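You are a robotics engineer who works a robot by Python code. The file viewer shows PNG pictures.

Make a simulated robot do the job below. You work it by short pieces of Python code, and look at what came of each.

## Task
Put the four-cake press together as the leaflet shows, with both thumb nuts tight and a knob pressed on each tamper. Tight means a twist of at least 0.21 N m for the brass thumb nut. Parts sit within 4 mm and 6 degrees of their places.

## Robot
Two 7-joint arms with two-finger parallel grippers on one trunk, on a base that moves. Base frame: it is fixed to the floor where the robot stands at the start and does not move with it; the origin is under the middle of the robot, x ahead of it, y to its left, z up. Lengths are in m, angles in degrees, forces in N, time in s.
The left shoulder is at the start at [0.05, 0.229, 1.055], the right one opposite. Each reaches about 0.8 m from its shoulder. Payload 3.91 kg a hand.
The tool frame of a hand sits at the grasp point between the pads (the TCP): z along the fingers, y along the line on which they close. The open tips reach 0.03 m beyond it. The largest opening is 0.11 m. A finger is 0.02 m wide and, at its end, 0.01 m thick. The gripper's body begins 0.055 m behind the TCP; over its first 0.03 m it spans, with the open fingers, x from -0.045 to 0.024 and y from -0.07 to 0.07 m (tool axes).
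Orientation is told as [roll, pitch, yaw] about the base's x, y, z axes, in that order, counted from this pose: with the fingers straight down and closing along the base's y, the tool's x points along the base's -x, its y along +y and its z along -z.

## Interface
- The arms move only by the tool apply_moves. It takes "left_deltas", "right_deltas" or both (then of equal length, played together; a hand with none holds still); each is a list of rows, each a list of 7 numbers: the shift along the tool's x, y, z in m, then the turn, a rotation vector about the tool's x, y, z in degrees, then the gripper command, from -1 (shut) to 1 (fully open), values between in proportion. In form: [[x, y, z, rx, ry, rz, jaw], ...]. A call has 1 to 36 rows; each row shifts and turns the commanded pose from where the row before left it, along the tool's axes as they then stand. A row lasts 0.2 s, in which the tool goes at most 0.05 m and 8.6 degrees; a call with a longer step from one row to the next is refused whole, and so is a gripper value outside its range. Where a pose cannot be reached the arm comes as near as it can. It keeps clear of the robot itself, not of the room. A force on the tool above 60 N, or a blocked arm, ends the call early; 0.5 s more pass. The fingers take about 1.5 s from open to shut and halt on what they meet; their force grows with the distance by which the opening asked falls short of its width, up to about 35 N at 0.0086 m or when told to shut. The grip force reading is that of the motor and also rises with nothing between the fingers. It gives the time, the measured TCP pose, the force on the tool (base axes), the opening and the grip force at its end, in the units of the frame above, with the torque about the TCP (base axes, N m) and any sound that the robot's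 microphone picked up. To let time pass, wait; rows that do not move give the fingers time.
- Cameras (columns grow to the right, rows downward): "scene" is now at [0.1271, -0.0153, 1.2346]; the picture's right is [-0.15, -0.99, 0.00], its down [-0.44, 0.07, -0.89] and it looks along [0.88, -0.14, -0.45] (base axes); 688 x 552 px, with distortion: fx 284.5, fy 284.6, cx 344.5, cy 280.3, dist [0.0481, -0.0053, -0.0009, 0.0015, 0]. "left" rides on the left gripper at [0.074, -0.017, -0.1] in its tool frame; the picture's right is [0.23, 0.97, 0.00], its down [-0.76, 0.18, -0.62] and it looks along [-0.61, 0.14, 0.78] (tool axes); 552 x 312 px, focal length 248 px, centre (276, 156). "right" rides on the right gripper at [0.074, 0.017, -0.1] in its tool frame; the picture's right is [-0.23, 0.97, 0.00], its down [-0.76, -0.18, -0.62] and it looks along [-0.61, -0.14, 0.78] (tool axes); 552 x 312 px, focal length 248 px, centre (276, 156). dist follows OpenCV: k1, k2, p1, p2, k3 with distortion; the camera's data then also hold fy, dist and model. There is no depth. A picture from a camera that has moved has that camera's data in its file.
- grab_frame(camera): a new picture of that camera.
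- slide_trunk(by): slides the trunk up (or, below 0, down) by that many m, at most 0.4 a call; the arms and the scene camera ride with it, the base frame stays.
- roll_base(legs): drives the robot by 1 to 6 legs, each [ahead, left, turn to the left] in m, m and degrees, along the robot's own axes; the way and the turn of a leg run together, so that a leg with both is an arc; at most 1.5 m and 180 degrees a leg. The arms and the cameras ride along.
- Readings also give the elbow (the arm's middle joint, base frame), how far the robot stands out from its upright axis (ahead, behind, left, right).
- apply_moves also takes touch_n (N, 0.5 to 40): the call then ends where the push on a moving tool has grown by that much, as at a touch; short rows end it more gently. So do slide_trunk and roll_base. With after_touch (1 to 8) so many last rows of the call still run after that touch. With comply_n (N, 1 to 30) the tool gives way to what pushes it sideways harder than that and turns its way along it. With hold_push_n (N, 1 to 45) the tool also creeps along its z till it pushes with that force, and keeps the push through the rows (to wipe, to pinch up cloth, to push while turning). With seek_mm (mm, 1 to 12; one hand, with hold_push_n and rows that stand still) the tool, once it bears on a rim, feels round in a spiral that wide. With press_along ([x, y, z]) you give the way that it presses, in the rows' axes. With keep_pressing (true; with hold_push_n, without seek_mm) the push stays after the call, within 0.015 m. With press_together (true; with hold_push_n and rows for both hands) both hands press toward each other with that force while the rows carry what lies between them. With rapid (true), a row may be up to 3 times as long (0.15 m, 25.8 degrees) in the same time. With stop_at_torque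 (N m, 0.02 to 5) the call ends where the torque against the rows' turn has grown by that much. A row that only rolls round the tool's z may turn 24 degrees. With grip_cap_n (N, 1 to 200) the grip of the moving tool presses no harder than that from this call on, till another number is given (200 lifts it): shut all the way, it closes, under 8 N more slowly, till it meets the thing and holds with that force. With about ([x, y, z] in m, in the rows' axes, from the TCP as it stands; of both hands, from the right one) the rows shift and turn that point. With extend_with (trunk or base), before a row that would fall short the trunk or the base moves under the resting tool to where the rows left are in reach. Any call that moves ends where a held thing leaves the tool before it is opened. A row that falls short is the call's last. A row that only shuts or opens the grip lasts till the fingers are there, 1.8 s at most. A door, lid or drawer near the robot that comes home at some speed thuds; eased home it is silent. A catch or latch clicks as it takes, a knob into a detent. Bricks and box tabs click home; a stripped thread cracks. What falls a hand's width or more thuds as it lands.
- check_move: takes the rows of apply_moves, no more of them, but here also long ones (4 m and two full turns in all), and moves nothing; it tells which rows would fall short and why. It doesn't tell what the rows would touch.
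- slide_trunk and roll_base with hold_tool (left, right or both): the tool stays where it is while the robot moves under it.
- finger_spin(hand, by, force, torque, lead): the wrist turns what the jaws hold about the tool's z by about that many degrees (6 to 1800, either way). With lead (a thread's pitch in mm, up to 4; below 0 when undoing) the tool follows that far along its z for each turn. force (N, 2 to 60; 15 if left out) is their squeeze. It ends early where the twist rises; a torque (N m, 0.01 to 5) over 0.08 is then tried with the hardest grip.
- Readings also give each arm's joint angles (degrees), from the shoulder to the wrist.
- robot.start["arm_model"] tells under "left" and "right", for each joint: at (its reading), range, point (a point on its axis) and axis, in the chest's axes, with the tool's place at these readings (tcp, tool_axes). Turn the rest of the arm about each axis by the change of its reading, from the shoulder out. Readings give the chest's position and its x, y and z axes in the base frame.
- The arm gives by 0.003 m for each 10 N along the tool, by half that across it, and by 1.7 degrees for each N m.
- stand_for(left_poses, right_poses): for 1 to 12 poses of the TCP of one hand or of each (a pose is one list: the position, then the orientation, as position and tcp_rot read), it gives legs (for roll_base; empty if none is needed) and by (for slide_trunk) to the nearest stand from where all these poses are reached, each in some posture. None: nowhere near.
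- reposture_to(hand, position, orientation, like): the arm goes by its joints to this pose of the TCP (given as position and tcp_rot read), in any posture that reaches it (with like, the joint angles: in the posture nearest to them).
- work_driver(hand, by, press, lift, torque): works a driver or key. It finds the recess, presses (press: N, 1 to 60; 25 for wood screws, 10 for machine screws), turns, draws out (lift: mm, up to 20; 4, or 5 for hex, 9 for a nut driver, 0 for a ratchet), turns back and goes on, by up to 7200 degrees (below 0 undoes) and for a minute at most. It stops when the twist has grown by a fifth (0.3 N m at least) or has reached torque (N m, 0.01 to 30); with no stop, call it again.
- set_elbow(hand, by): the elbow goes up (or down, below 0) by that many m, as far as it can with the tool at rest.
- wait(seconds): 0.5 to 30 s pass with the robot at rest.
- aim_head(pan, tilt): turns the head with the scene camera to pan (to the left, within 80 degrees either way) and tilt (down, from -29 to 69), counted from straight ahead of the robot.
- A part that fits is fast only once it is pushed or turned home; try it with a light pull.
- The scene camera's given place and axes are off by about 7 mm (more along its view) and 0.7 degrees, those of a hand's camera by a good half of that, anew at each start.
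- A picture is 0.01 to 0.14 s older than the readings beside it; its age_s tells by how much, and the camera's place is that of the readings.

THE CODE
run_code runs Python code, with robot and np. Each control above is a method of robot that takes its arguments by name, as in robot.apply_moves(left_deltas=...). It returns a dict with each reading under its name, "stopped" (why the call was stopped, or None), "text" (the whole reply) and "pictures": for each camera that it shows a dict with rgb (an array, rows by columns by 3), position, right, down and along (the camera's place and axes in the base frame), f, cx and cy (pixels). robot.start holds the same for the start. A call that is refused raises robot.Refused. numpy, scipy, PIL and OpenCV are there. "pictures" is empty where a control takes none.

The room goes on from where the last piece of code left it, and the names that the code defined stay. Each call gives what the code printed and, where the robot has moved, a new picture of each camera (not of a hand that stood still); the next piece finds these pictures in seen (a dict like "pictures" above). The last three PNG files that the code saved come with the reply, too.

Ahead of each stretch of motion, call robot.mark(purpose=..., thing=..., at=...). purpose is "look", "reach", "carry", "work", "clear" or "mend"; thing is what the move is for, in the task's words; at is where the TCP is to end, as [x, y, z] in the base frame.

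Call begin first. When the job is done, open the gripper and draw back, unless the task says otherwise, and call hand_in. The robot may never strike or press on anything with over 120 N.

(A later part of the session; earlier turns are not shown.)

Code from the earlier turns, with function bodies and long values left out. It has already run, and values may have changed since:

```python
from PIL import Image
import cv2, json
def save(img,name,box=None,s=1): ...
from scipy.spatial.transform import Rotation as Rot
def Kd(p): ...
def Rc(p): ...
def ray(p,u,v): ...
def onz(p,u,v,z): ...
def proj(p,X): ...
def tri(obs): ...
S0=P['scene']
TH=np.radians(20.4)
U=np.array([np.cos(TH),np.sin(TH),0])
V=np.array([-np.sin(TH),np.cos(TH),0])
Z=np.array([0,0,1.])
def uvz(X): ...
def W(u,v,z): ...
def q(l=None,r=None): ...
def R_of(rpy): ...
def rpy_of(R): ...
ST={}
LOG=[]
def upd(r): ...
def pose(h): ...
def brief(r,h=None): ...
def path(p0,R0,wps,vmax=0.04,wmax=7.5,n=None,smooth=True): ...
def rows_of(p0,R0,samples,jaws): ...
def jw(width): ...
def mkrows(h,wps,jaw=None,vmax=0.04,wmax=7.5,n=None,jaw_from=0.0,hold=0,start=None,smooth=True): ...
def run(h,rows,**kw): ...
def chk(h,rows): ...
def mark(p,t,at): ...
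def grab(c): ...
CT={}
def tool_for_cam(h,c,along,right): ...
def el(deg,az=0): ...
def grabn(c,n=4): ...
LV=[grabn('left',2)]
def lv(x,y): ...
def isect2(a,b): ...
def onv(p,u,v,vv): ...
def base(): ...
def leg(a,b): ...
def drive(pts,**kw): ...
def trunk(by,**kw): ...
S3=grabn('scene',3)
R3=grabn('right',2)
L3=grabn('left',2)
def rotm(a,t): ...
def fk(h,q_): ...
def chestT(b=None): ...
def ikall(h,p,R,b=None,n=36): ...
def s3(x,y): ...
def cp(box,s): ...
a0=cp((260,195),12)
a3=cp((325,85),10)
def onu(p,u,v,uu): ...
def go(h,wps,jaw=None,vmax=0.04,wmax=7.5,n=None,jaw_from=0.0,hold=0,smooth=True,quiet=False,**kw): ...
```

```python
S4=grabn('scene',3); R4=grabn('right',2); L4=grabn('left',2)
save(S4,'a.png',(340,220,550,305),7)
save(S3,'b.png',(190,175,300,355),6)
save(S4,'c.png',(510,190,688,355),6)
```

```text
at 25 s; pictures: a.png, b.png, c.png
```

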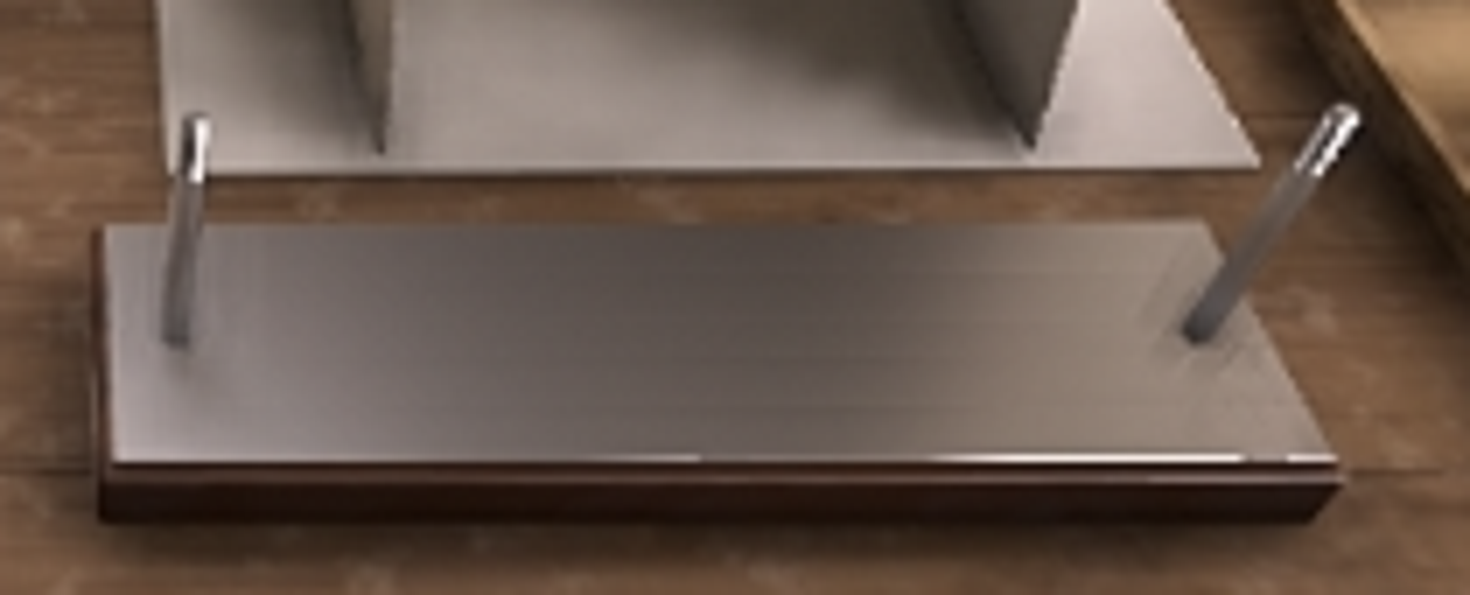

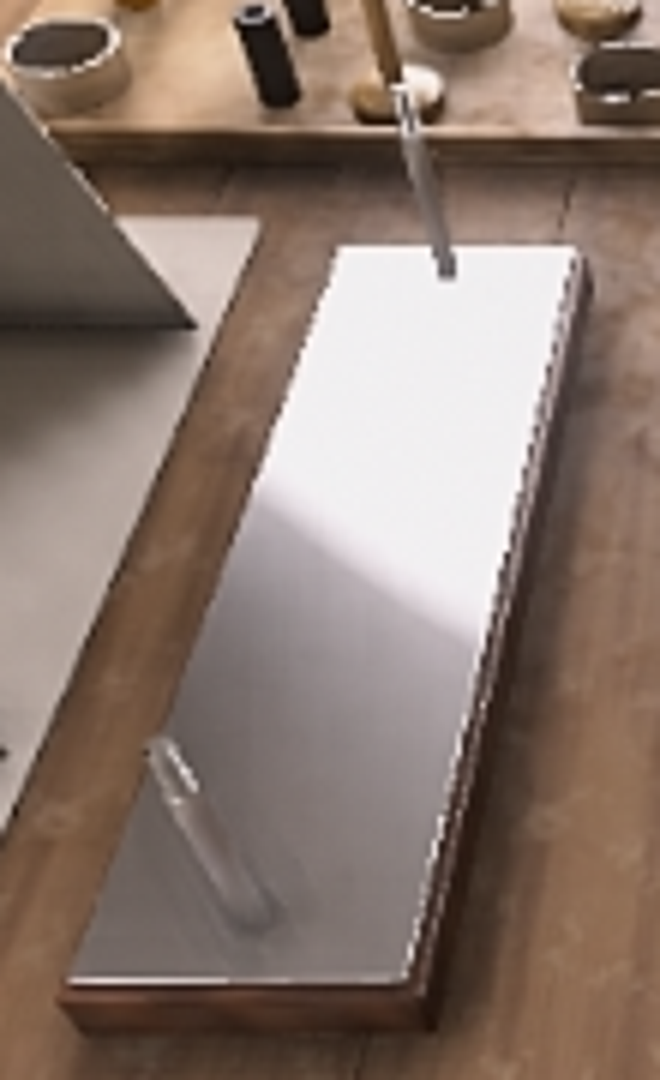

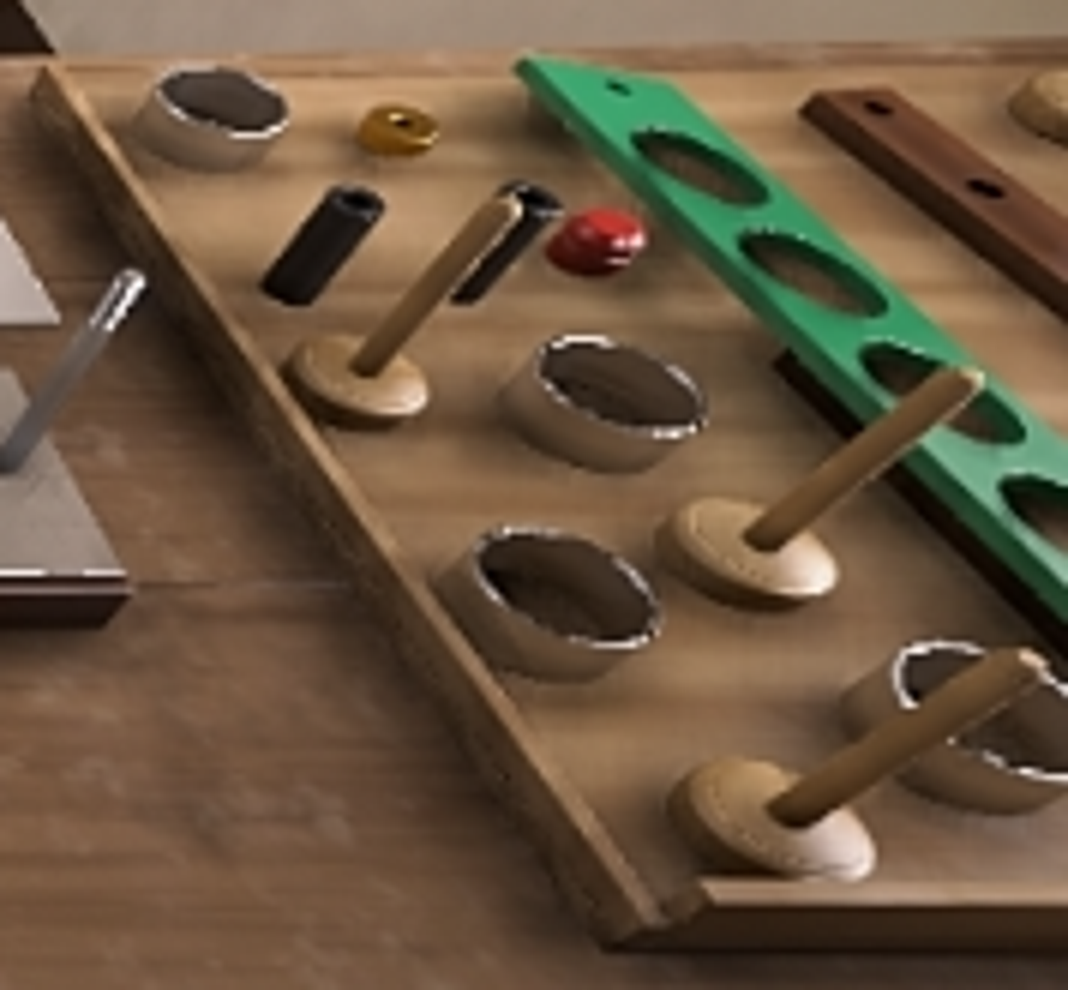

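```python
a4=cp((340,220),7); b3=cp((190,175),6); c4=cp((510,190),6)
for nm,A,B in(('tipA',(199,122),(160,745)),('footA',(176,340),(262,918)),('tipB',(1343,115),(400,85)),('footB',(1196,335),(447,273)),('c1',(106,228),(67,982)),('c2',(112,462),(410,980)),('c3',(1340,459),(578,247)),('c4',(1205,222),(338,247)),('bottom',(100,522),(436,1032))):
    X,e=tri([(S4,*a4(*A)),(S3,*b3(*B))]); print(nm,uvz(X),np.round(e,4))
for nm,A,B in(('t2tip',(508,205),(518,475)),('t4tip',(1025,660),(1028,455)),('s0top',(356,200),(402,575)),('nut0top',(403,122),(260,536)),('greenhole',(618,87),(277,425)),('barhole',(880,107),(364,334)),('r2top',(568,587),(833,643)),('r0top',(222,98),(180,613))):
    X,e=tri([(S4,*c4(*A)),(S3,*s3(*B))]); print(nm,uvz(X),np.round(e,4))
print(uvz(onz(S4,337,361,0.758)),uvz(onz(S4,680,359,0.758)))
```

```text
tipA [ 0.4888 -0.2377  0.8968] [0.0014 0.0014]
footA [ 0.4873 -0.2394  0.7977] [0.0019 0.0019]
tipB [ 0.8407 -0.2385  0.8965] [0.0019 0.0019]
footB [ 0.8436 -0.2356  0.7937] [0.0022 0.0022]
c1 [ 0.4644 -0.1798  0.7946] [0.0021 0.0021]
c2 [ 0.4631 -0.2951  0.7985] [0.0019 0.0019]
c3 [ 0.8662 -0.2943  0.7944] [0.0003 0.0003]
c4 [ 0.8705 -0.1757  0.7887] [0.0012 0.0012]
bottom [ 0.4596 -0.2977  0.7684] [0.0016 0.0016]
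t2tip [ 1.0197 -0.1734  0.8727] [0.0009 0.0009]
t4tip [ 1.0483 -0.3924  0.871 ] [0.0009 0.0009]
s0top [ 1.0277 -0.1051  0.8207] [0.0008 0.0008]
nut0top [1.1241 0.0007 0.7833] [0.0014 0.0014]
greenhole [1.2389 0.0261 0.7823] [0.0009 0.0009]
barhole [1.3546 0.0117 0.7776] [0.0008 0.0008]
r2top [ 1.029  -0.2967  0.7883] [0.0004 0.0004]
r0top [1.0354 0.0074 0.7945] [0.0013 0.0013]
[ 0.4198 -0.4638  0.758 ] [ 1.0991 -0.4546  0.758 ]
at 25 s; pictures: none, as the robot has not moved
```

```python
Y0=np.degrees(TH)
def Ry(yaw_rel,tilt=0,roll=0):
    """fingers down; yaw_rel=0: camera toward -u; tilt>0 leans the fingers away from the camera side"""
    return R_of([0,0,Y0+yaw_rel])@rotm([0,1,0],np.radians(-tilt))@rotm([1,0,0],np.radians(roll))
RV=[]
def snap(h='right',n=2):
    p=grabn(h,n); p['tcp']=pose(h); p['q']=ST[h+'_joint angles']; p['w']=ST[h+'_grip_width']; p['base']=base()
    if h=='right': RV.append(p)
    return p
R4['tcp']=pose('right'); RV.append(R4)
mark('look','posts of the press base',W(0.515,-0.255,0.935))
r=go('right',[(W(0.505,-0.27,0.97),Ry(75))]); p1=snap()
r=go('right',[(W(0.515,-0.255,0.935),Ry(0))]); p2=snap()
save(p1,'a.png',None,2.5); save(p2,'b.png',None,2.5)
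```

```text
t 26.9 stopped: None
  right uvz [ 0.5051 -0.2701  0.9719] rot [-0.2, 0.2, 95.5] F [0.8, 0.1, -0.6] T [0.0, 0.02, 0.02] w 0.11 g 0.0 q [91.8, 14.7, -95.9, 66.3, -86.1, 86.0, -114.1] elb [ 0.7226 -0.47    1.1835]
  > right joints allow a turn about the tool's z of: [290.0, -50.0]
t 29.6 stopped: None
  right uvz [ 0.5139 -0.2541  0.9338] rot [0.1, 0.1, 20.3] F [-0.3, -0.5, -0.4] T [0.0, 0.05, -0.02] w 0.11 g 0.1 q [88.9, 13.4, -98.4, 61.0, -86.7, 81.7, -42.8] elb [ 0.7139 -0.4715  1.1662]
  > right joints allow a turn about the tool's z of: [210.0, -130.0]
at 30 s; pictures: scene, right, a.png, b.png
```

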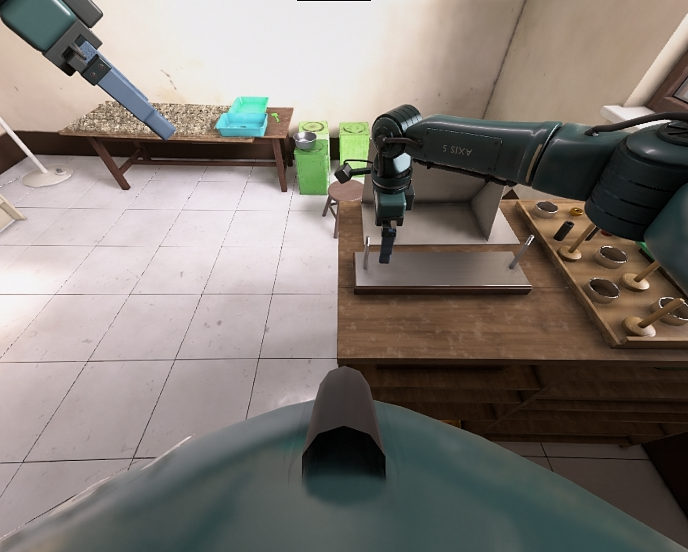

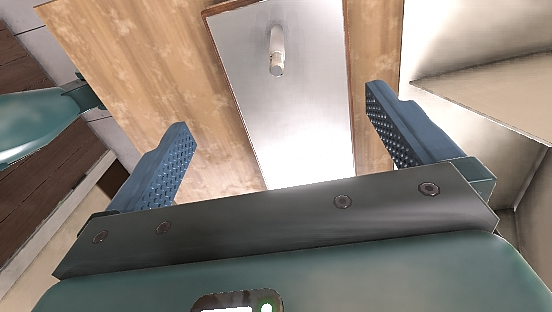

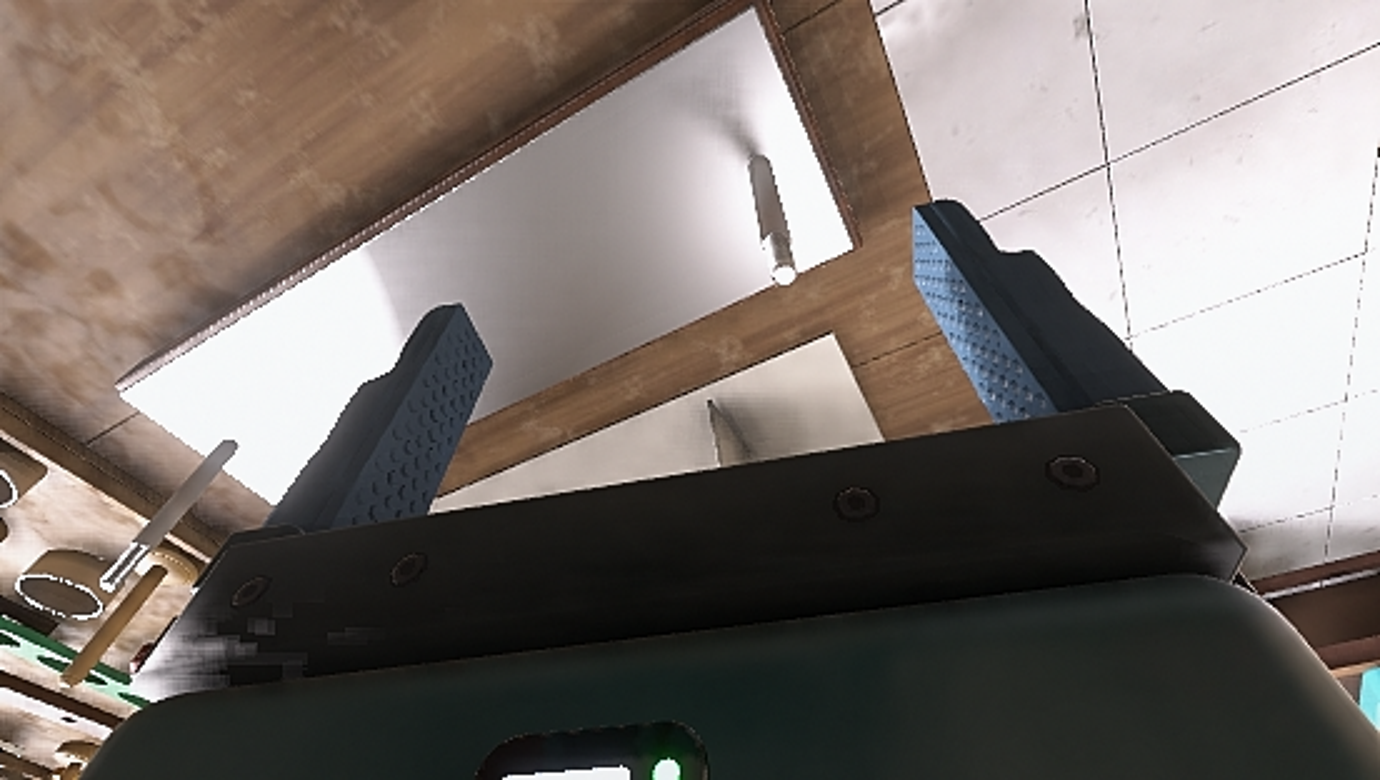

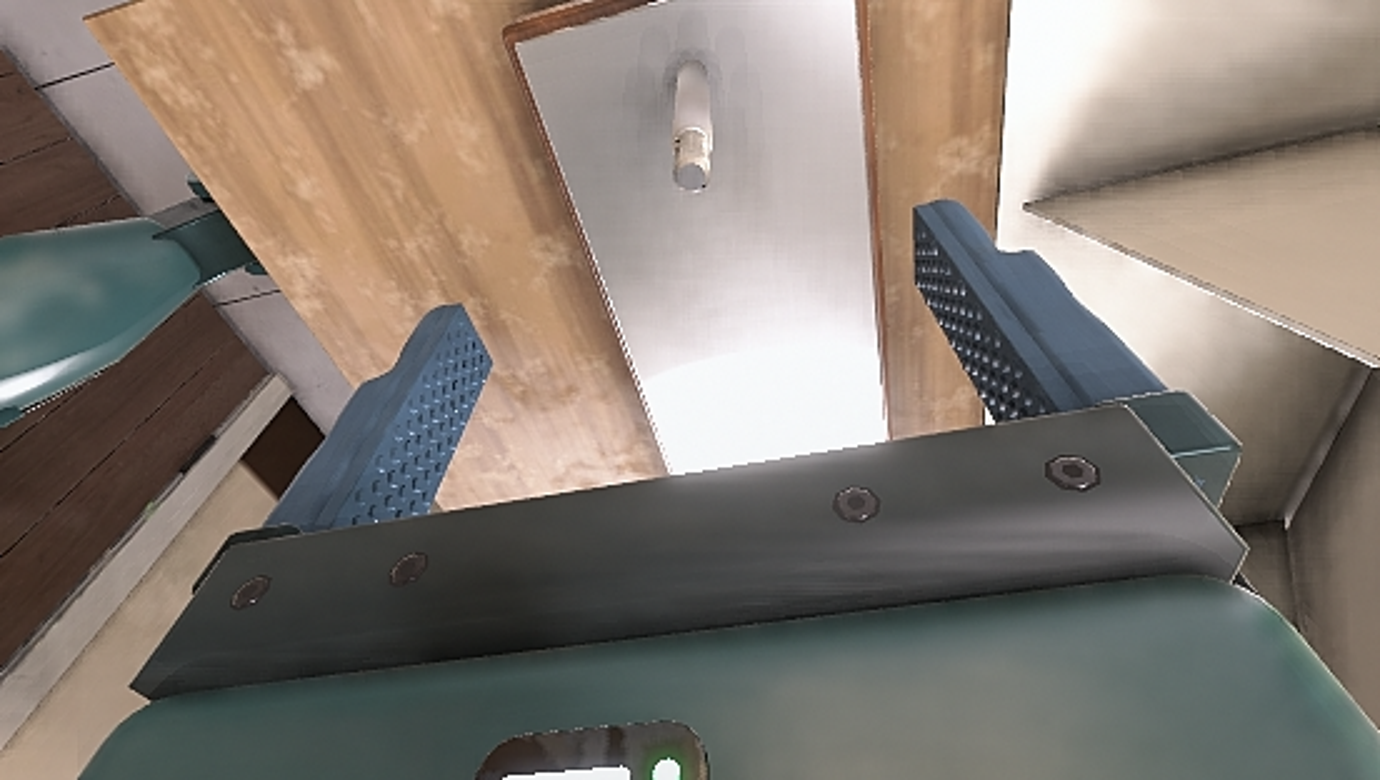

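```python
mark('look','posts of the press base',W(0.86,-0.225,0.97))
r=go('right',[(W(0.868,-0.255,0.935),Ry(0))]); p3=snap()
r=go('right',[(W(0.872,-0.245,0.975),Ry(-70))]); p4=snap()
save(p3,'a.png',None,2.5); save(p4,'b.png',None,2.5)
```

```text
t 32.0 stopped: None
  right uvz [ 0.8673 -0.2562  0.9337] rot [0.1, 0.2, 20.5] F [-0.5, 0.6, -0.5] T [-0.02, 0.0, -0.01] w 0.11 g 0.0 q [87.3, 47.2, -96.9, 53.5, -86.0, 81.7, -84.4] elb [ 0.8781 -0.5532  1.1632]
  > right joints allow a turn about the tool's z of: [250.0, -80.0]
t 34.7 stopped: None
  right uvz [ 0.8728 -0.245   0.976 ] rot [0.1, 0.4, -49.7] F [0.4, -0.1, -0.2] T [0.05, 0.02, 0.01] w 0.11 g 0.1 q [92.5, 45.1, -98.0, 49.0, -84.6, 86.2, -16.7] elb [ 0.8693 -0.5472  1.181 ]
  > right joints allow a turn about the tool's z of: [190.0, -150.0]
at 35 s; pictures: scene, right, a.png, b.png
```

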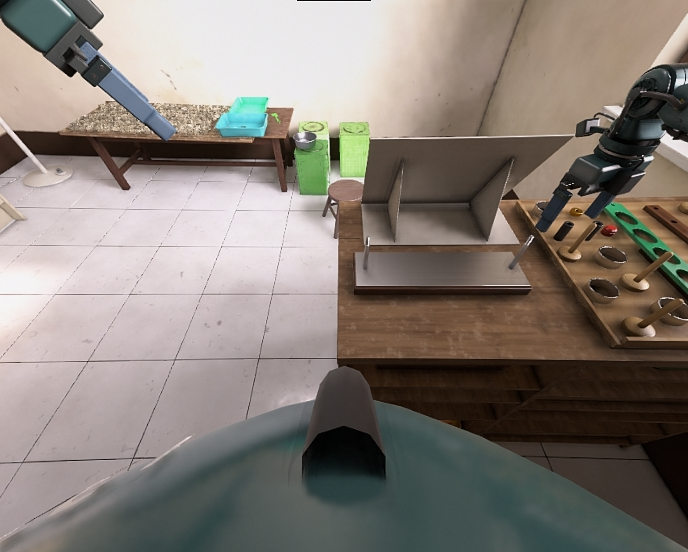

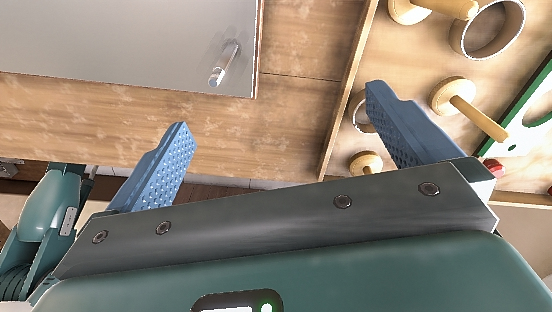

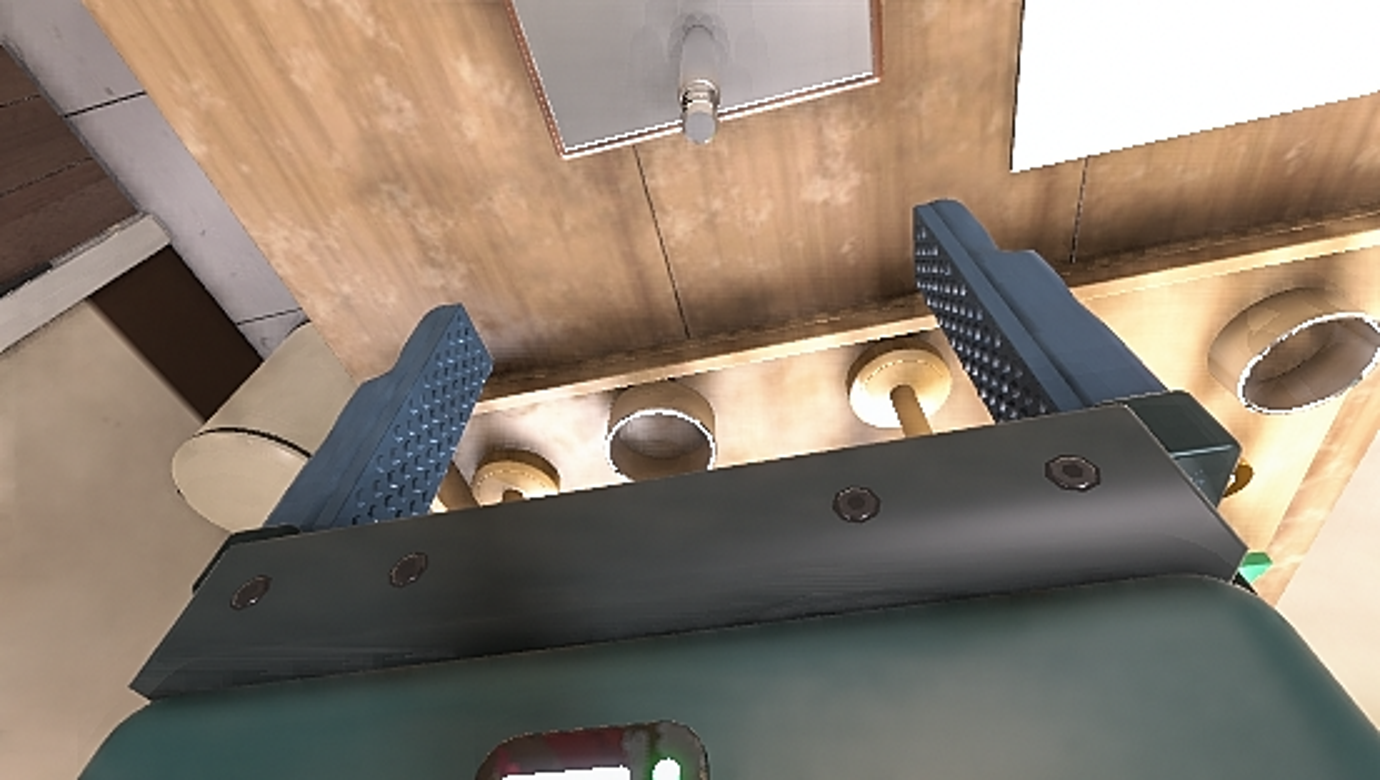

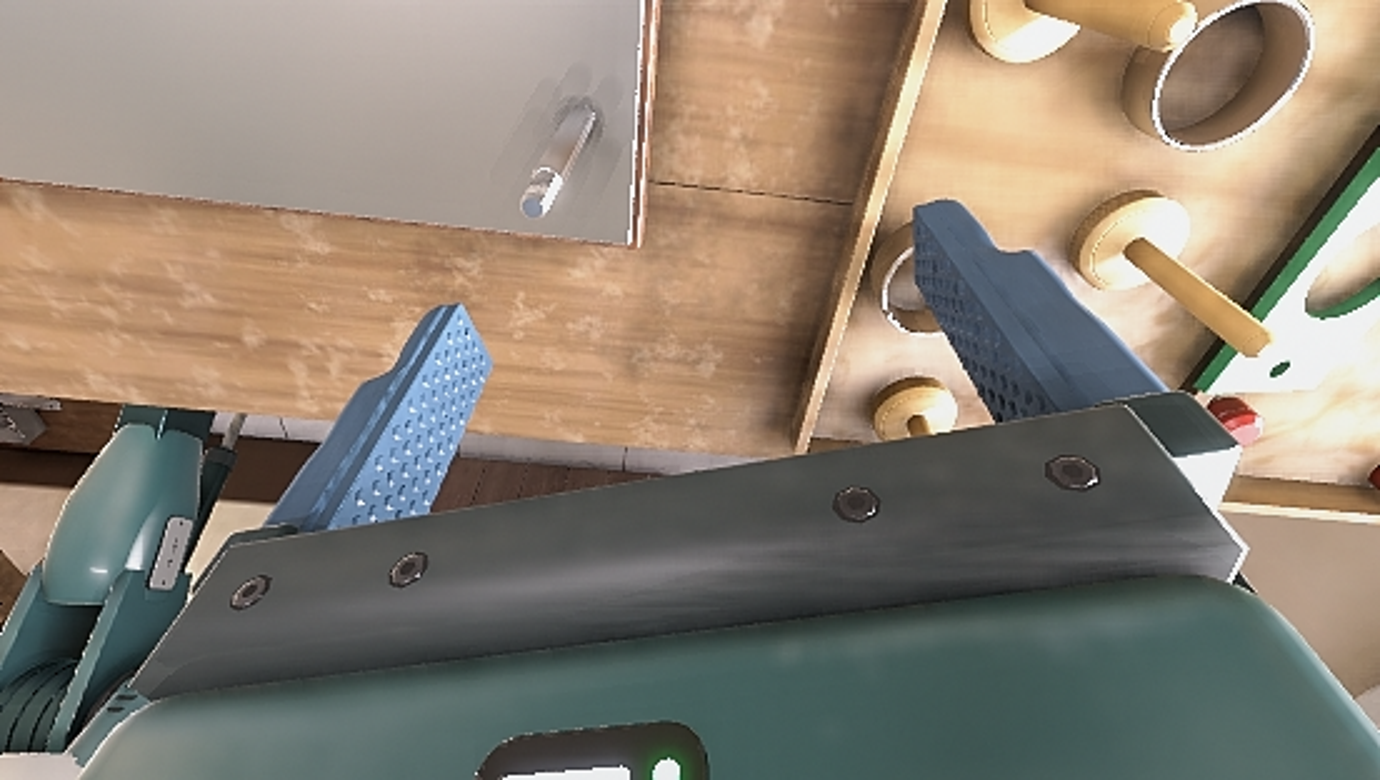

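```python
from scipy.optimize import least_squares
HE={'right':np.zeros(6),'left':np.zeros(6),'scene':np.zeros(6)}
def cor(p,he=None,dv=None,h='right'):
    he=HE[h] if he is None else he
    R=Rc(p); q_=dict(p); pos=np.array(p['position'])+R@he[:3]; R2=R@Rot.from_rotvec(he[3:]).as_matrix()
    if dv is None: dv=p.get('dv')
    if dv is not None:
        Q=Rot.from_rotvec(dv[3:]).as_matrix(); piv=pos+R2@(-CT['right'][1].T@CT['right'][0]) if h=='right' else pos
        pos=piv+Q@(pos-piv)+dv[:3]; R2=Q@R2
    q_['position']=pos; q_['right'],q_['down'],q_['along']=R2.T; q_.pop('dv',None); return q_
def gmask(p):
    m=np.full(p['rgb'].shape[:2],255,np.uint8)
    poly=np.array([(0,312),(45,275),(85,208),(103,205),(140,150),(168,118),(188,117),(202,145),(180,200),(392,163),(360,115),(360,78),(386,75),(420,96),(470,153),(500,172),(504,222),(552,290),(552,312)])
    cv2.fillPoly(m,[poly],0); return m
def ortho(p,box,z,res=0.0005,mask=None):
    u0,u1,v0,v1=box; us=np.arange(u0,u1,res); vs=np.arange(v1,v0,-res)
    UU,VV=np.meshgrid(us,vs); X=UU[...,None]*U+VV[...,None]*V+z*Z
    Xc=(X-p['position'])@Rc(p); zz=np.maximum(Xc[...,2],1e-3); x=Xc[...,0]/zz; y=Xc[...,1]/zz
    if 'dist' in p:
        k1,k2,q1,q2,k3=p['dist']; r2=np.minimum(x*x+y*y,4); f=1+k1*r2+k2*r2*r2
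        x,y=x*f+2*q1*x*y+q2*(r2+2*x*x),y*f+q1*(r2+2*y*y)+2*q2*x*y
    mx=(x*p['f']+p['cx']).astype(np.float32); my=(y*p.get('fy',p['f'])+p['cy']).astype(np.float32)
    im=cv2.remap(p['rgb'],mx,my,cv2.INTER_CUBIC)
    if mask is None: return im
    return im,cv2.remap(mask,mx,my,cv2.INTER_NEAREST)
BOX=(0.41,0.97,-0.47,-0.12)
ims=[ortho(p,BOX,0.76,0.001) for p in RV]
save(np.vstack([np.hstack(ims[:2]),np.hstack(ims[2:4]),np.hstack([ims[4],ortho(S4,BOX,0.76,0.001)])]),'a.png',None,1.3)
```

```text
at 35 s; pictures: a.png
```

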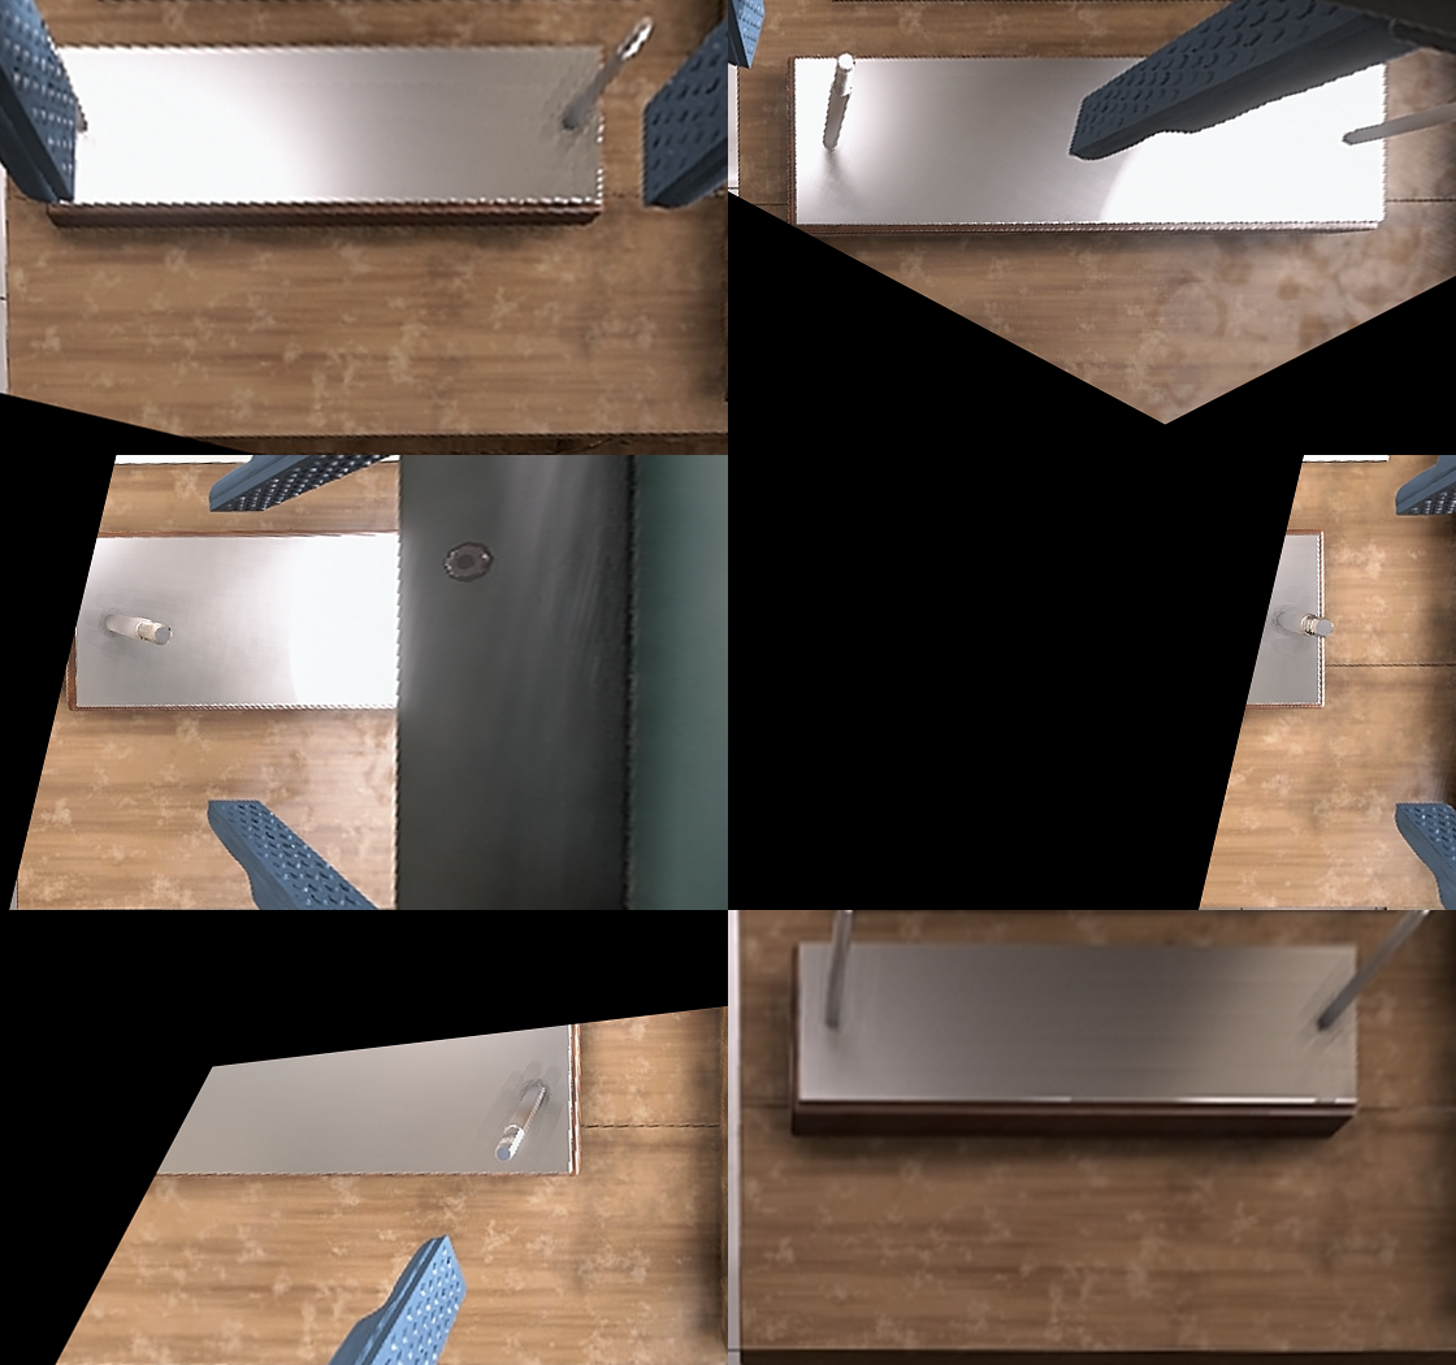

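```python
def boxpts(u0,u1,v0,v1,z0,z1): return [W(u,v,z) for u in(u0,u1) for v in(v0,v1) for z in(z0,z1)]
OBST=[boxpts(0.45,0.88,-0.31,-0.165,0.76,0.80),boxpts(0.48,0.505,-0.25,-0.225,0.79,0.9),boxpts(0.83,0.855,-0.25,-0.225,0.79,0.9),boxpts(0.955,1.6,-0.45,0.08,0.76,0.80),boxpts(0.45,0.95,-0.135,0.08,0.76,0.765),boxpts(1.0,1.15,-0.42,-0.09,0.77,0.88)]
def planemask(p,box,z,res,obst):
    u0,u1,v0,v1=box; us=np.arange(u0,u1,res); vs=np.arange(v1,v0,-res); m=np.full((len(vs),len(us)),255,np.uint8); c=uvz(p['position'])
    for ob in obst:
        P_=np.array([uvz(x) for x in ob]); P_[:,2]=np.minimum(P_[:,2],c[2]-0.02); s=(c[2]-z)/(c[2]-P_[:,2]); q_=c[:2]+(P_[:,:2]-c[:2])*s[:,None]
        px=np.c_[(q_[:,0]-u0)/res,(v1-q_[:,1])/res]; cv2.fillConvexPoly(m,cv2.convexHull(px.astype(np.int32)),0)
    return m
def prep(p,box,z,res,obst,h='right'):
    pc=cor(p,h=h); mk=p.get('mask',gmask(p) if h=='right' else np.full(p['rgb'].shape[:2],255,np.uint8))
    im,m=ortho(pc,box,z,res,mk); m=np.minimum(m,planemask(pc,box,z,res,obst))
    g=np.log(im[...,2].astype(np.float32)+im[...,1]+20); mf=(m>0).astype(np.float32)
    bl=lambda s:cv2.GaussianBlur(g*mf,(0,0),s)/(cv2.GaussianBlur(mf,(0,0),s)+1e-4)
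    return pc,(bl(0.0011/res)-bl(0.005/res))*mf,m
def match(A,B,box,z,res,half=0.018,srch=0.012,step=0.02,thr=0.65):
    (pa,ga,ma),(pb,gb,mb)=A,B; h=int(half/res); s=int(srch/res); out=[]
    for y in range(h+s,ga.shape[0]-h-s,int(step/res)):
        for x in range(h+s,ga.shape[1]-h-s,int(step/res)):
            if ma[y-h:y+h+1,x-h:x+h+1].min()==0 or mb[y-h:y+h+1,x-h:x+h+1].min()==0: continue
            c=cv2.matchTemplate(gb[y-h-s:y+h+s+1,x-h-s:x+h+s+1],ga[y-h:y+h+1,x-h:x+h+1],cv2.TM_CCOEFF_NORMED)
            j,i=np.unravel_index(c.argmax(),c.shape)
            if c[j,i]<thr or not(0<i<2*s and 0<j<2*s): continue
            H=np.array([[c[j,i+1]-2*c[j,i]+c[j,i-1],(c[j+1,i+1]+c[j-1,i-1]-c[j+1,i-1]-c[j-1,i+1])/4],[0,c[j+1,i]-2*c[j,i]+c[j-1,i]]]);H[1,0]=H[0,1]
            if np.linalg.eigvalsh(-H)[0]<0.004*(res/0.0005)**2: continue
            d=-np.linalg.solve(H,[(c[j,i+1]-c[j,i-1])/2,(c[j+1,i]-c[j-1,i])/2])
            Xa=W(box[0]+x*res,box[3]-y*res,z); Xb=W(box[0]+(x+i-s+d[0])*res,box[3]-(y+j-s+d[1])*res,z)
            out.append(np.r_[proj(pa,Xa)[0],proj(pb,Xb)[0]])
    return np.array(out).reshape(-1,4)
def onz_v(p,uv,z):
    if 'dist' in p:
        K,d=Kd(p); n=cv2.undistortPointsIter(np.array(uv,float).reshape(-1,1,2),K,d,None,None,(3,50,1e-9))[:,0]
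    else: n=(uv-[p['cx'],p['cy']])/p['f']
    r=np.c_[n,np.ones(len(n))]@Rc(p).T; return p['position']+r*((z-p['position'][2])/r[:,2])[:,None]
BOX=(0.415,1.0,-0.47,-0.12); ZT=0.76
def allmatch(views,box,z,obst,**kw):
    pr=[prep(RV[i],box,z,0.0005,obst) for i in views]; M={}
    for a in range(len(views)):
        for b in range(a+1,len(views)):
            m=match(pr[a],pr[b],box,z,0.0005,**kw)
            if len(m)>2: M[(views[a],views[b])]=m
    return M
MB=allmatch(range(5),BOX,ZT,OBST)
for (a,b),m in MB.items():
    d=onz_v(RV[a],m[:,:2],ZT)-onz_v(RV[b],m[:,2:],ZT); print(a,b,len(m),uvz(np.median(d,0))*1000,d.std(0)*1000)
def solve(sets,zs,sp=0.0007,sr=0.08,extra=None,verbose=True):
    n=len(RV); k=len(zs)
    def f(x):
        ps=[cor(RV[i],x[:6],x[6+k+6*i:12+k+6*i]) for i in range(n)]; res=[]
        for si,M in enumerate(sets):
            for (a,b),m in M.items():
                d=(onz_v(ps[a],m[:,:2],x[6+si])-onz_v(ps[b],m[:,2:],x[6+si]))[:,:2]; res.append(d.ravel()/0.0005)
        if extra: res.append(extra(ps,x))
        dv=x[6+k:].reshape(n,6)
        return np.r_[np.concatenate(res),x[:3]/0.004,x[3:6]/np.radians(0.4),dv[:,:3].ravel()/sp,dv[:,3:].ravel()/np.radians(sr)]
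    x0=np.r_[HE['right'],zs,np.zeros(6*n)]
    s=least_squares(f,x0,loss='soft_l1',f_scale=1.5,x_scale=0.001); x=s.x
    C=np.linalg.inv(s.jac.T@s.jac); sd=np.sqrt(np.diag(C))
    if verbose:
        print('cost',s.cost,'n',len(s.fun),'rms',np.sqrt(np.mean(s.fun**2)))
        print('he mm',x[:3]*1000,sd[:3]*1000,'deg',np.degrees(x[3:6]),np.degrees(sd[3:6]),'z',x[6:6+k],sd[6:6+k])
        dv=x[6+k:].reshape(n,6); print(np.c_[dv[:,:3]*1000,np.degrees(dv[:,3:])].round(2))
    return x
x=solve([MB],[ZT]); x=solve([MB],[ZT],sp=0.00005,sr=0.005)
```

```text
0 1 27 [-7.7461  5.8636  0.    ] [0.5546 0.4069 0.    ]
1 2 3 [-4.5135  6.9374  0.    ] [0.3044 0.0672 0.    ]
3 4 26 [5.9068 4.4729 0.    ] [0.0824 0.1249 0.    ]
cost 8.218836056798013 n 148 rms 0.3434923081756392
he mm [ 1.6266 -1.5395 -1.1765] [0.9896 2.7411 3.3423] deg [ 0.1127 -0.2751 -0.2013] [0.155  0.1702 0.2697] z [0.7716] [0.0046]
[[ 0.03  0.03  0.01  0.01 -0.   -0.  ]
 [-0.02  0.28  0.02  0.   -0.02  0.01]
 [-0.01 -0.31  0.02 -0.01  0.   -0.01]
 [-0.39 -0.1   0.27 -0.    0.01 -0.03]
 [ 0.39  0.1  -0.32  0.01 -0.02  0.03]]
cost 18.595187098082135 n 148 rms 0.578553294142096
he mm [ 1.7566 -2.2335 -1.6153] [0.4294 2.6797 3.3888] deg [ 0.0999 -0.2226 -0.251 ] [0.1134 0.0789 0.1499] z [0.7713] [0.0043]
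[[ 0.   -0.   -0.   -0.   -0.   -0.  ]
 [-0.01  0.02 -0.    0.    0.    0.  ]
 [ 0.01 -0.02  0.01 -0.   -0.   -0.  ]
 [-0.02 -0.01  0.   -0.    0.   -0.  ]
 [ 0.02  0.01 -0.01  0.   -0.    0.  ]]
at 35 s; pictures: none, as the robot has not moved
```

```python
HE['right']=x[:6].copy(); ZT=0.77
MB=allmatch(range(5),BOX,ZT,OBST,srch=0.005,half=0.015,step=0.015,thr=0.6)
print({k:len(v) for k,v in MB.items()})
x=solve([MB],[ZT])
# nominal camera in tool frame
def nomCT(h):
    s=1 if h=='right' else -1
    ts=[];Rs=[]
    for p in RV[:]:
        p_,R_=p['tcp']; ts.append(R_.T@(p['position']-p_)); Rs.append(R_.T@Rc(p))
    return np.array(ts),Rot.from_matrix(np.array(Rs))
ts,Rs=nomCT('right'); print(ts,ts.mean(0),Rs.mean().as_matrix())
CT['right']=(np.array([0.0735,0.0172,-0.1]),Rs.mean().as_matrix())
def toolcam(h='right',he=None):
    t,R=CT[h]; return cor(dict(position=t,right=R[:,0],down=R[:,1],along=R[:,2],f=248.4,cx=276.,cy=156.),he,h=h)
def show(p,name,box,s,pts=(),lines=(),grid=False):
    im=np.array(Image.fromarray(p['rgb'] if isinstance(p,dict) else p).crop(box).resize((int((box[2]-box[0])*s),int((box[3]-box[1])*s)),Image.BICUBIC))
    T=lambda q_:((np.array(q_)-box[:2]+0.5)*s-0.5)
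    for q_ in pts: cv2.drawMarker(im,tuple(np.round(T(q_)).astype(int)),(255,0,255),cv2.MARKER_CROSS,12,1)
    for L in lines: cv2.polylines(im,[np.round(T(L)*16).astype(np.int32)],False,(255,0,255),1,cv2.LINE_AA,4)
    if name: Image.fromarray(im).save(name)
    return im
cs=[(sx*0.01,sy*0.055,0.03) for sy in(-1,1) for sx in(1,-1)]
print(proj(toolcam(he=np.zeros(6)),cs)); print(proj(toolcam(),cs))
a=show(p1,None,(160,105,220,165),10,proj(toolcam(),cs)); b=show(p2,None,(345,68,405,128),10,proj(toolcam(),cs))
save(np.hstack([a,b]),'a.png')
```

```text
{(0, 1): 56, (0, 2): 50, (0, 3): 49, (0, 4): 135, (1, 2): 8, (1, 4): 19, (2, 4): 15, (3, 4): 54}
cost 62.384609359282734 n 808 rms 0.42422514003707934
he mm [ 2.8388 -0.986  -0.6765] [0.6793 2.5816 3.2174] deg [ 0.2532 -0.4424 -0.1876] [0.0708 0.1108 0.1275] z [0.7715] [0.0041]
[[-0.62  0.1   0.02  0.02  0.03 -0.  ]
 [ 0.3   0.28 -0.51 -0.01  0.   -0.  ]
 [ 0.12 -0.83  0.05 -0.    0.01 -0.03]
 [-0.34 -0.17  0.67  0.06  0.03 -0.04]
 [ 0.48  0.5  -0.18 -0.06  0.1   0.08]]
[[ 0.0742  0.0171 -0.0992]
 [ 0.0739  0.0188 -0.0992]
 [ 0.0734  0.0176 -0.0986]
 [ 0.0727  0.017  -0.0984]
 [ 0.0722  0.0166 -0.0984]] [ 0.0733  0.0174 -0.0988] [[-0.2276 -0.7608 -0.6078]
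 [ 0.9738 -0.1785 -0.1412]
 [-0.001  -0.624   0.7814]]
[[183.5135 123.0887]
 [197.387  148.804 ]
 [370.1767  83.1318]
 [370.0802 114.8688]]
[[182.8734 127.1591]
 [196.5856 152.3422]
 [367.2103  88.8259]
 [367.352  119.8368]]
at 35 s; pictures: a.png
```

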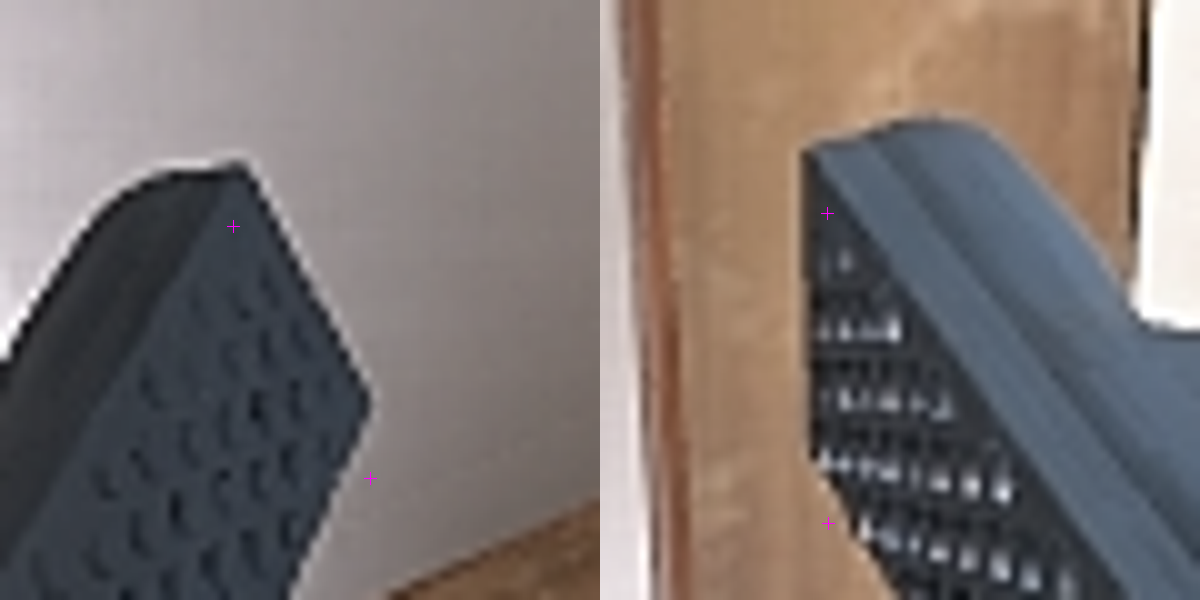

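```python
CT['right']=(np.array([0.0736,0.0172,-0.0995]),CT['right'][1])
FOBS=np.array([(183.8,120.5),(196.8,144.8),(364.8,82.3),(365.3,112.7)])
def extra(ps,x): return ((proj(toolcam(he=x[:6]),cs)-FOBS)/0.5).ravel()
x=solve([MB],[ZT],extra=extra); HE['right']=x[:6].copy(); print(proj(toolcam(),cs)-FOBS)
def setdv(x,k):
    for i,p in enumerate(RV): p['dv']=x[6+k+6*i:12+k+6*i].copy()
setdv(x,1)
ims=[show(p1,None,(290,55,335,120),10),show(p2,None,(255,18,300,83),10),show(p3,None,(258,0,303,65),10),show(p4,None,(200,30,245,95),10)]
save(np.hstack(ims),'a.png')
```

```text
cost 67.03882731819286 n 816 rms 0.4375736116607157
he mm [ 2.8741  3.1333 -4.4633] [0.2928 0.2771 0.4518] deg [ 0.2735 -0.4572 -0.1955] [0.0686 0.0854 0.0923] z [0.7775] [0.0008]
[[-0.36  0.01 -0.16  0.01  0.02 -0.01]
 [ 0.73 -0.06 -0.53 -0.02 -0.   -0.01]
 [ 0.02 -0.65  0.12  0.01  0.01 -0.04]
 [-0.79 -0.18  0.72  0.06  0.03 -0.05]
 [ 0.37  1.15 -0.09 -0.06  0.09  0.07]]
[[ 0.0538  0.0555]
 [ 0.527   1.0339]
 [-0.1622 -0.5263]
 [-0.1723  0.1805]]
at 35 s; pictures: a.png
```

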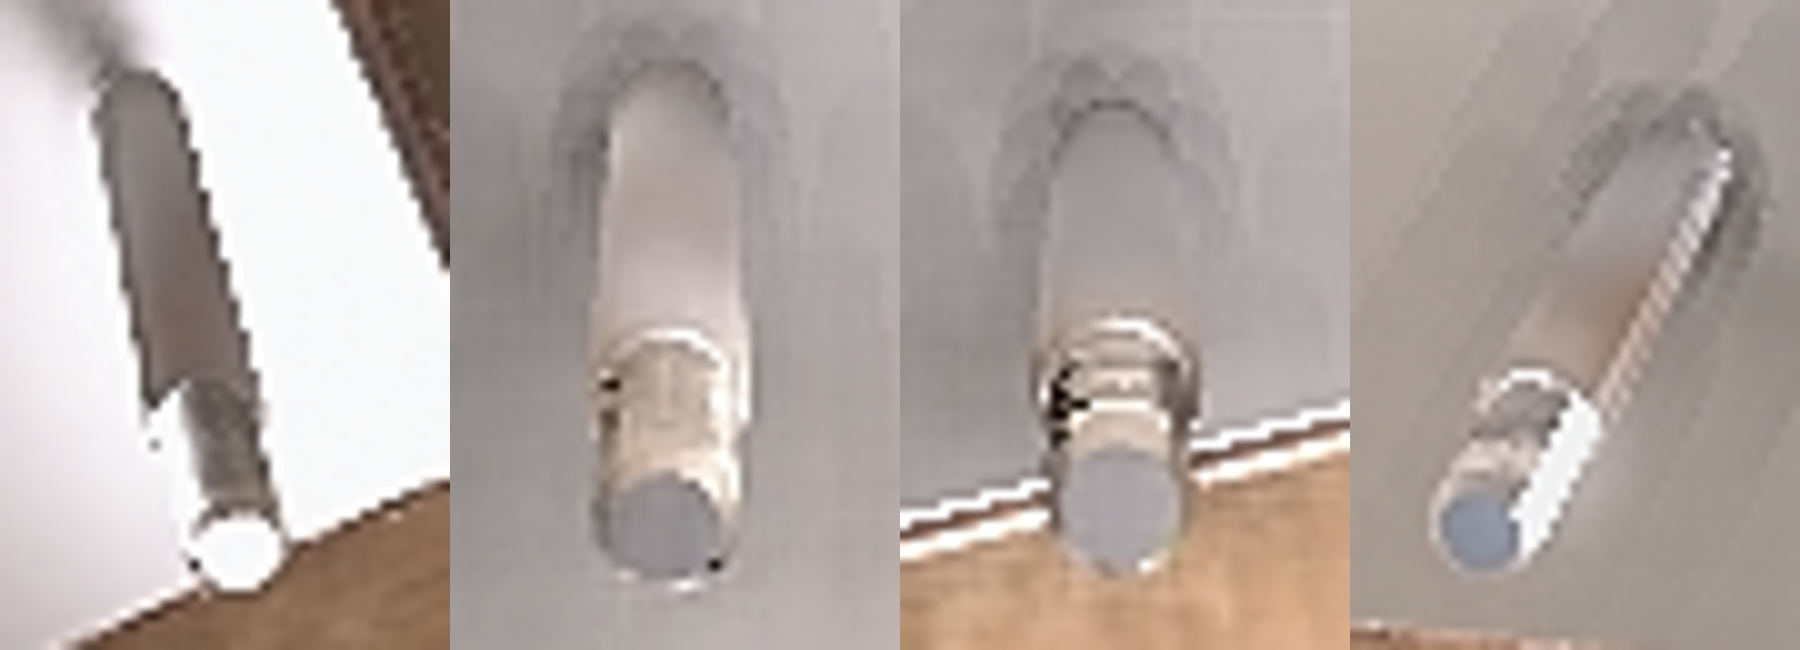

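```python
c1,c2,c3,c4_=cp((290,55),10),cp((255,18),10),cp((258,0),10),cp((200,30),10)
POBS={'tipA':[(1,c1(237,548)),(2,c2(218,530))],'tipB':[(3,c3(222,510)),(4,c4_(130,530))],'footA':[(1,c1(140,115)),(2,c2(218,118))],'footB':[(3,c3(212,158)),(4,c4_(325,168))]}
def trio(obs): 
    X,e=tri([(cor(RV[i]),*uv) for i,uv in obs]); return uvz(X),np.round(np.array(e)*1000,2)
for k,o in POBS.items(): print(k,trio(o))
A=trio(POBS['tipA'])[0];B=trio(POBS['tipB'])[0]; print(np.linalg.norm(A-B),np.degrees(np.arctan2(*(B-A)[[1,0]])))
d=np.linalg.norm(W(*A)-cor(p2)['position']); zc=(W(*A)-cor(p2)['position'])@cor(p2)['along']; print('mm/px',zc/248.4*1000)
print('bench edge',uvz(onz(cor(p2),84/2.5,19/2.5,0.7775)),uvz(onz(cor(p3),80/2.5,0/2.5,0.7775)),uvz(onz(cor(p3),355/2.5,380/2.5,0.7775)))
print('leaflet foot',uvz(onz(cor(p3),1012/2.5,171/2.5,0.7785)),uvz(onz(cor(p1),834/2.5,333/2.5,0.7785)))
```

```text
tipA (array([ 0.4848, -0.2455,  0.9072]), array([0.39, 0.39]))
tipB (array([ 0.8289, -0.2436,  0.9077]), array([0.1, 0.1]))
footA (array([ 0.4844, -0.2458,  0.8099]), array([0.13, 0.13]))
footB (array([ 0.8282, -0.2439,  0.8092]), array([0.36, 0.36]))
0.3441598913839521 0.31029865445912314
mm/px 0.5270670578356599
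bench edge [ 0.4221 -0.459   0.7775] [ 0.7702 -0.4581  0.7775] [ 0.9466 -0.4561  0.7775]
leaflet foot [ 0.9095 -0.1279  0.7785] [ 0.4878 -0.1293  0.7785]
at 35 s; pictures: none, as the robot has not moved
```

```python
PA=np.array([0.4847,-0.2456]); PB=np.array([0.8286,-0.2437]); ZTIP=0.9075; ZB=0.8095; ZT=0.7775
OBST[0]=boxpts(0.45,0.865,-0.31,-0.18,0.775,0.812); OBST[1]=boxpts(0.477,0.492,-0.253,-0.238,0.8,0.91); OBST[2]=boxpts(0.821,0.836,-0.251,-0.236,0.8,0.91)
OBST[3]=boxpts(0.955,1.6,-0.45,0.08,0.775,0.815); OBST[4]=boxpts(0.48,0.915,-0.133,0.08,0.775,0.782); OBST[5]=boxpts(1.0,1.15,-0.42,-0.09,0.78,0.895)
mark('reach','liner',W(1.22,-0.09,0.976))
r=drive([(0.72,-0.80,91),(1.01,-0.785,110)])
p5=snap()
robot.aim_head(pan=-45,tilt=50)
```

```text
t 40.8 stopped: None
  left uvz [ 0.5835 -0.3853  1.1799] rot [0.1, -28.2, 78.4] F [-0.3, 0.5, 0.6] T [-0.03, -0.01, -0.01] w 0.1102 g 0.1 q [141.1, -20.0, 132.3, 89.0, 69.4, 82.4, 78.4] elb [ 0.7938 -0.6032  1.3963]
  right uvz [ 1.2208 -0.0911  0.9757] rot [0.1, 0.3, -29.4] F [0.1, 0.5, 0.1] T [0.01, -0.02, 0.02] w 0.11 g 0.1 q [92.5, 45.1, -98.0, 49.0, -84.6, 86.2, -16.8] elb [ 1.3227 -0.3751  1.1823]
base [  1.0088  -0.7863 109.7122   1.1741] [1.2232, -0.3846, 130.2] [0.683, 0.295, 0.393, 0.505]
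at 42 s; pictures: scene, right, left
```

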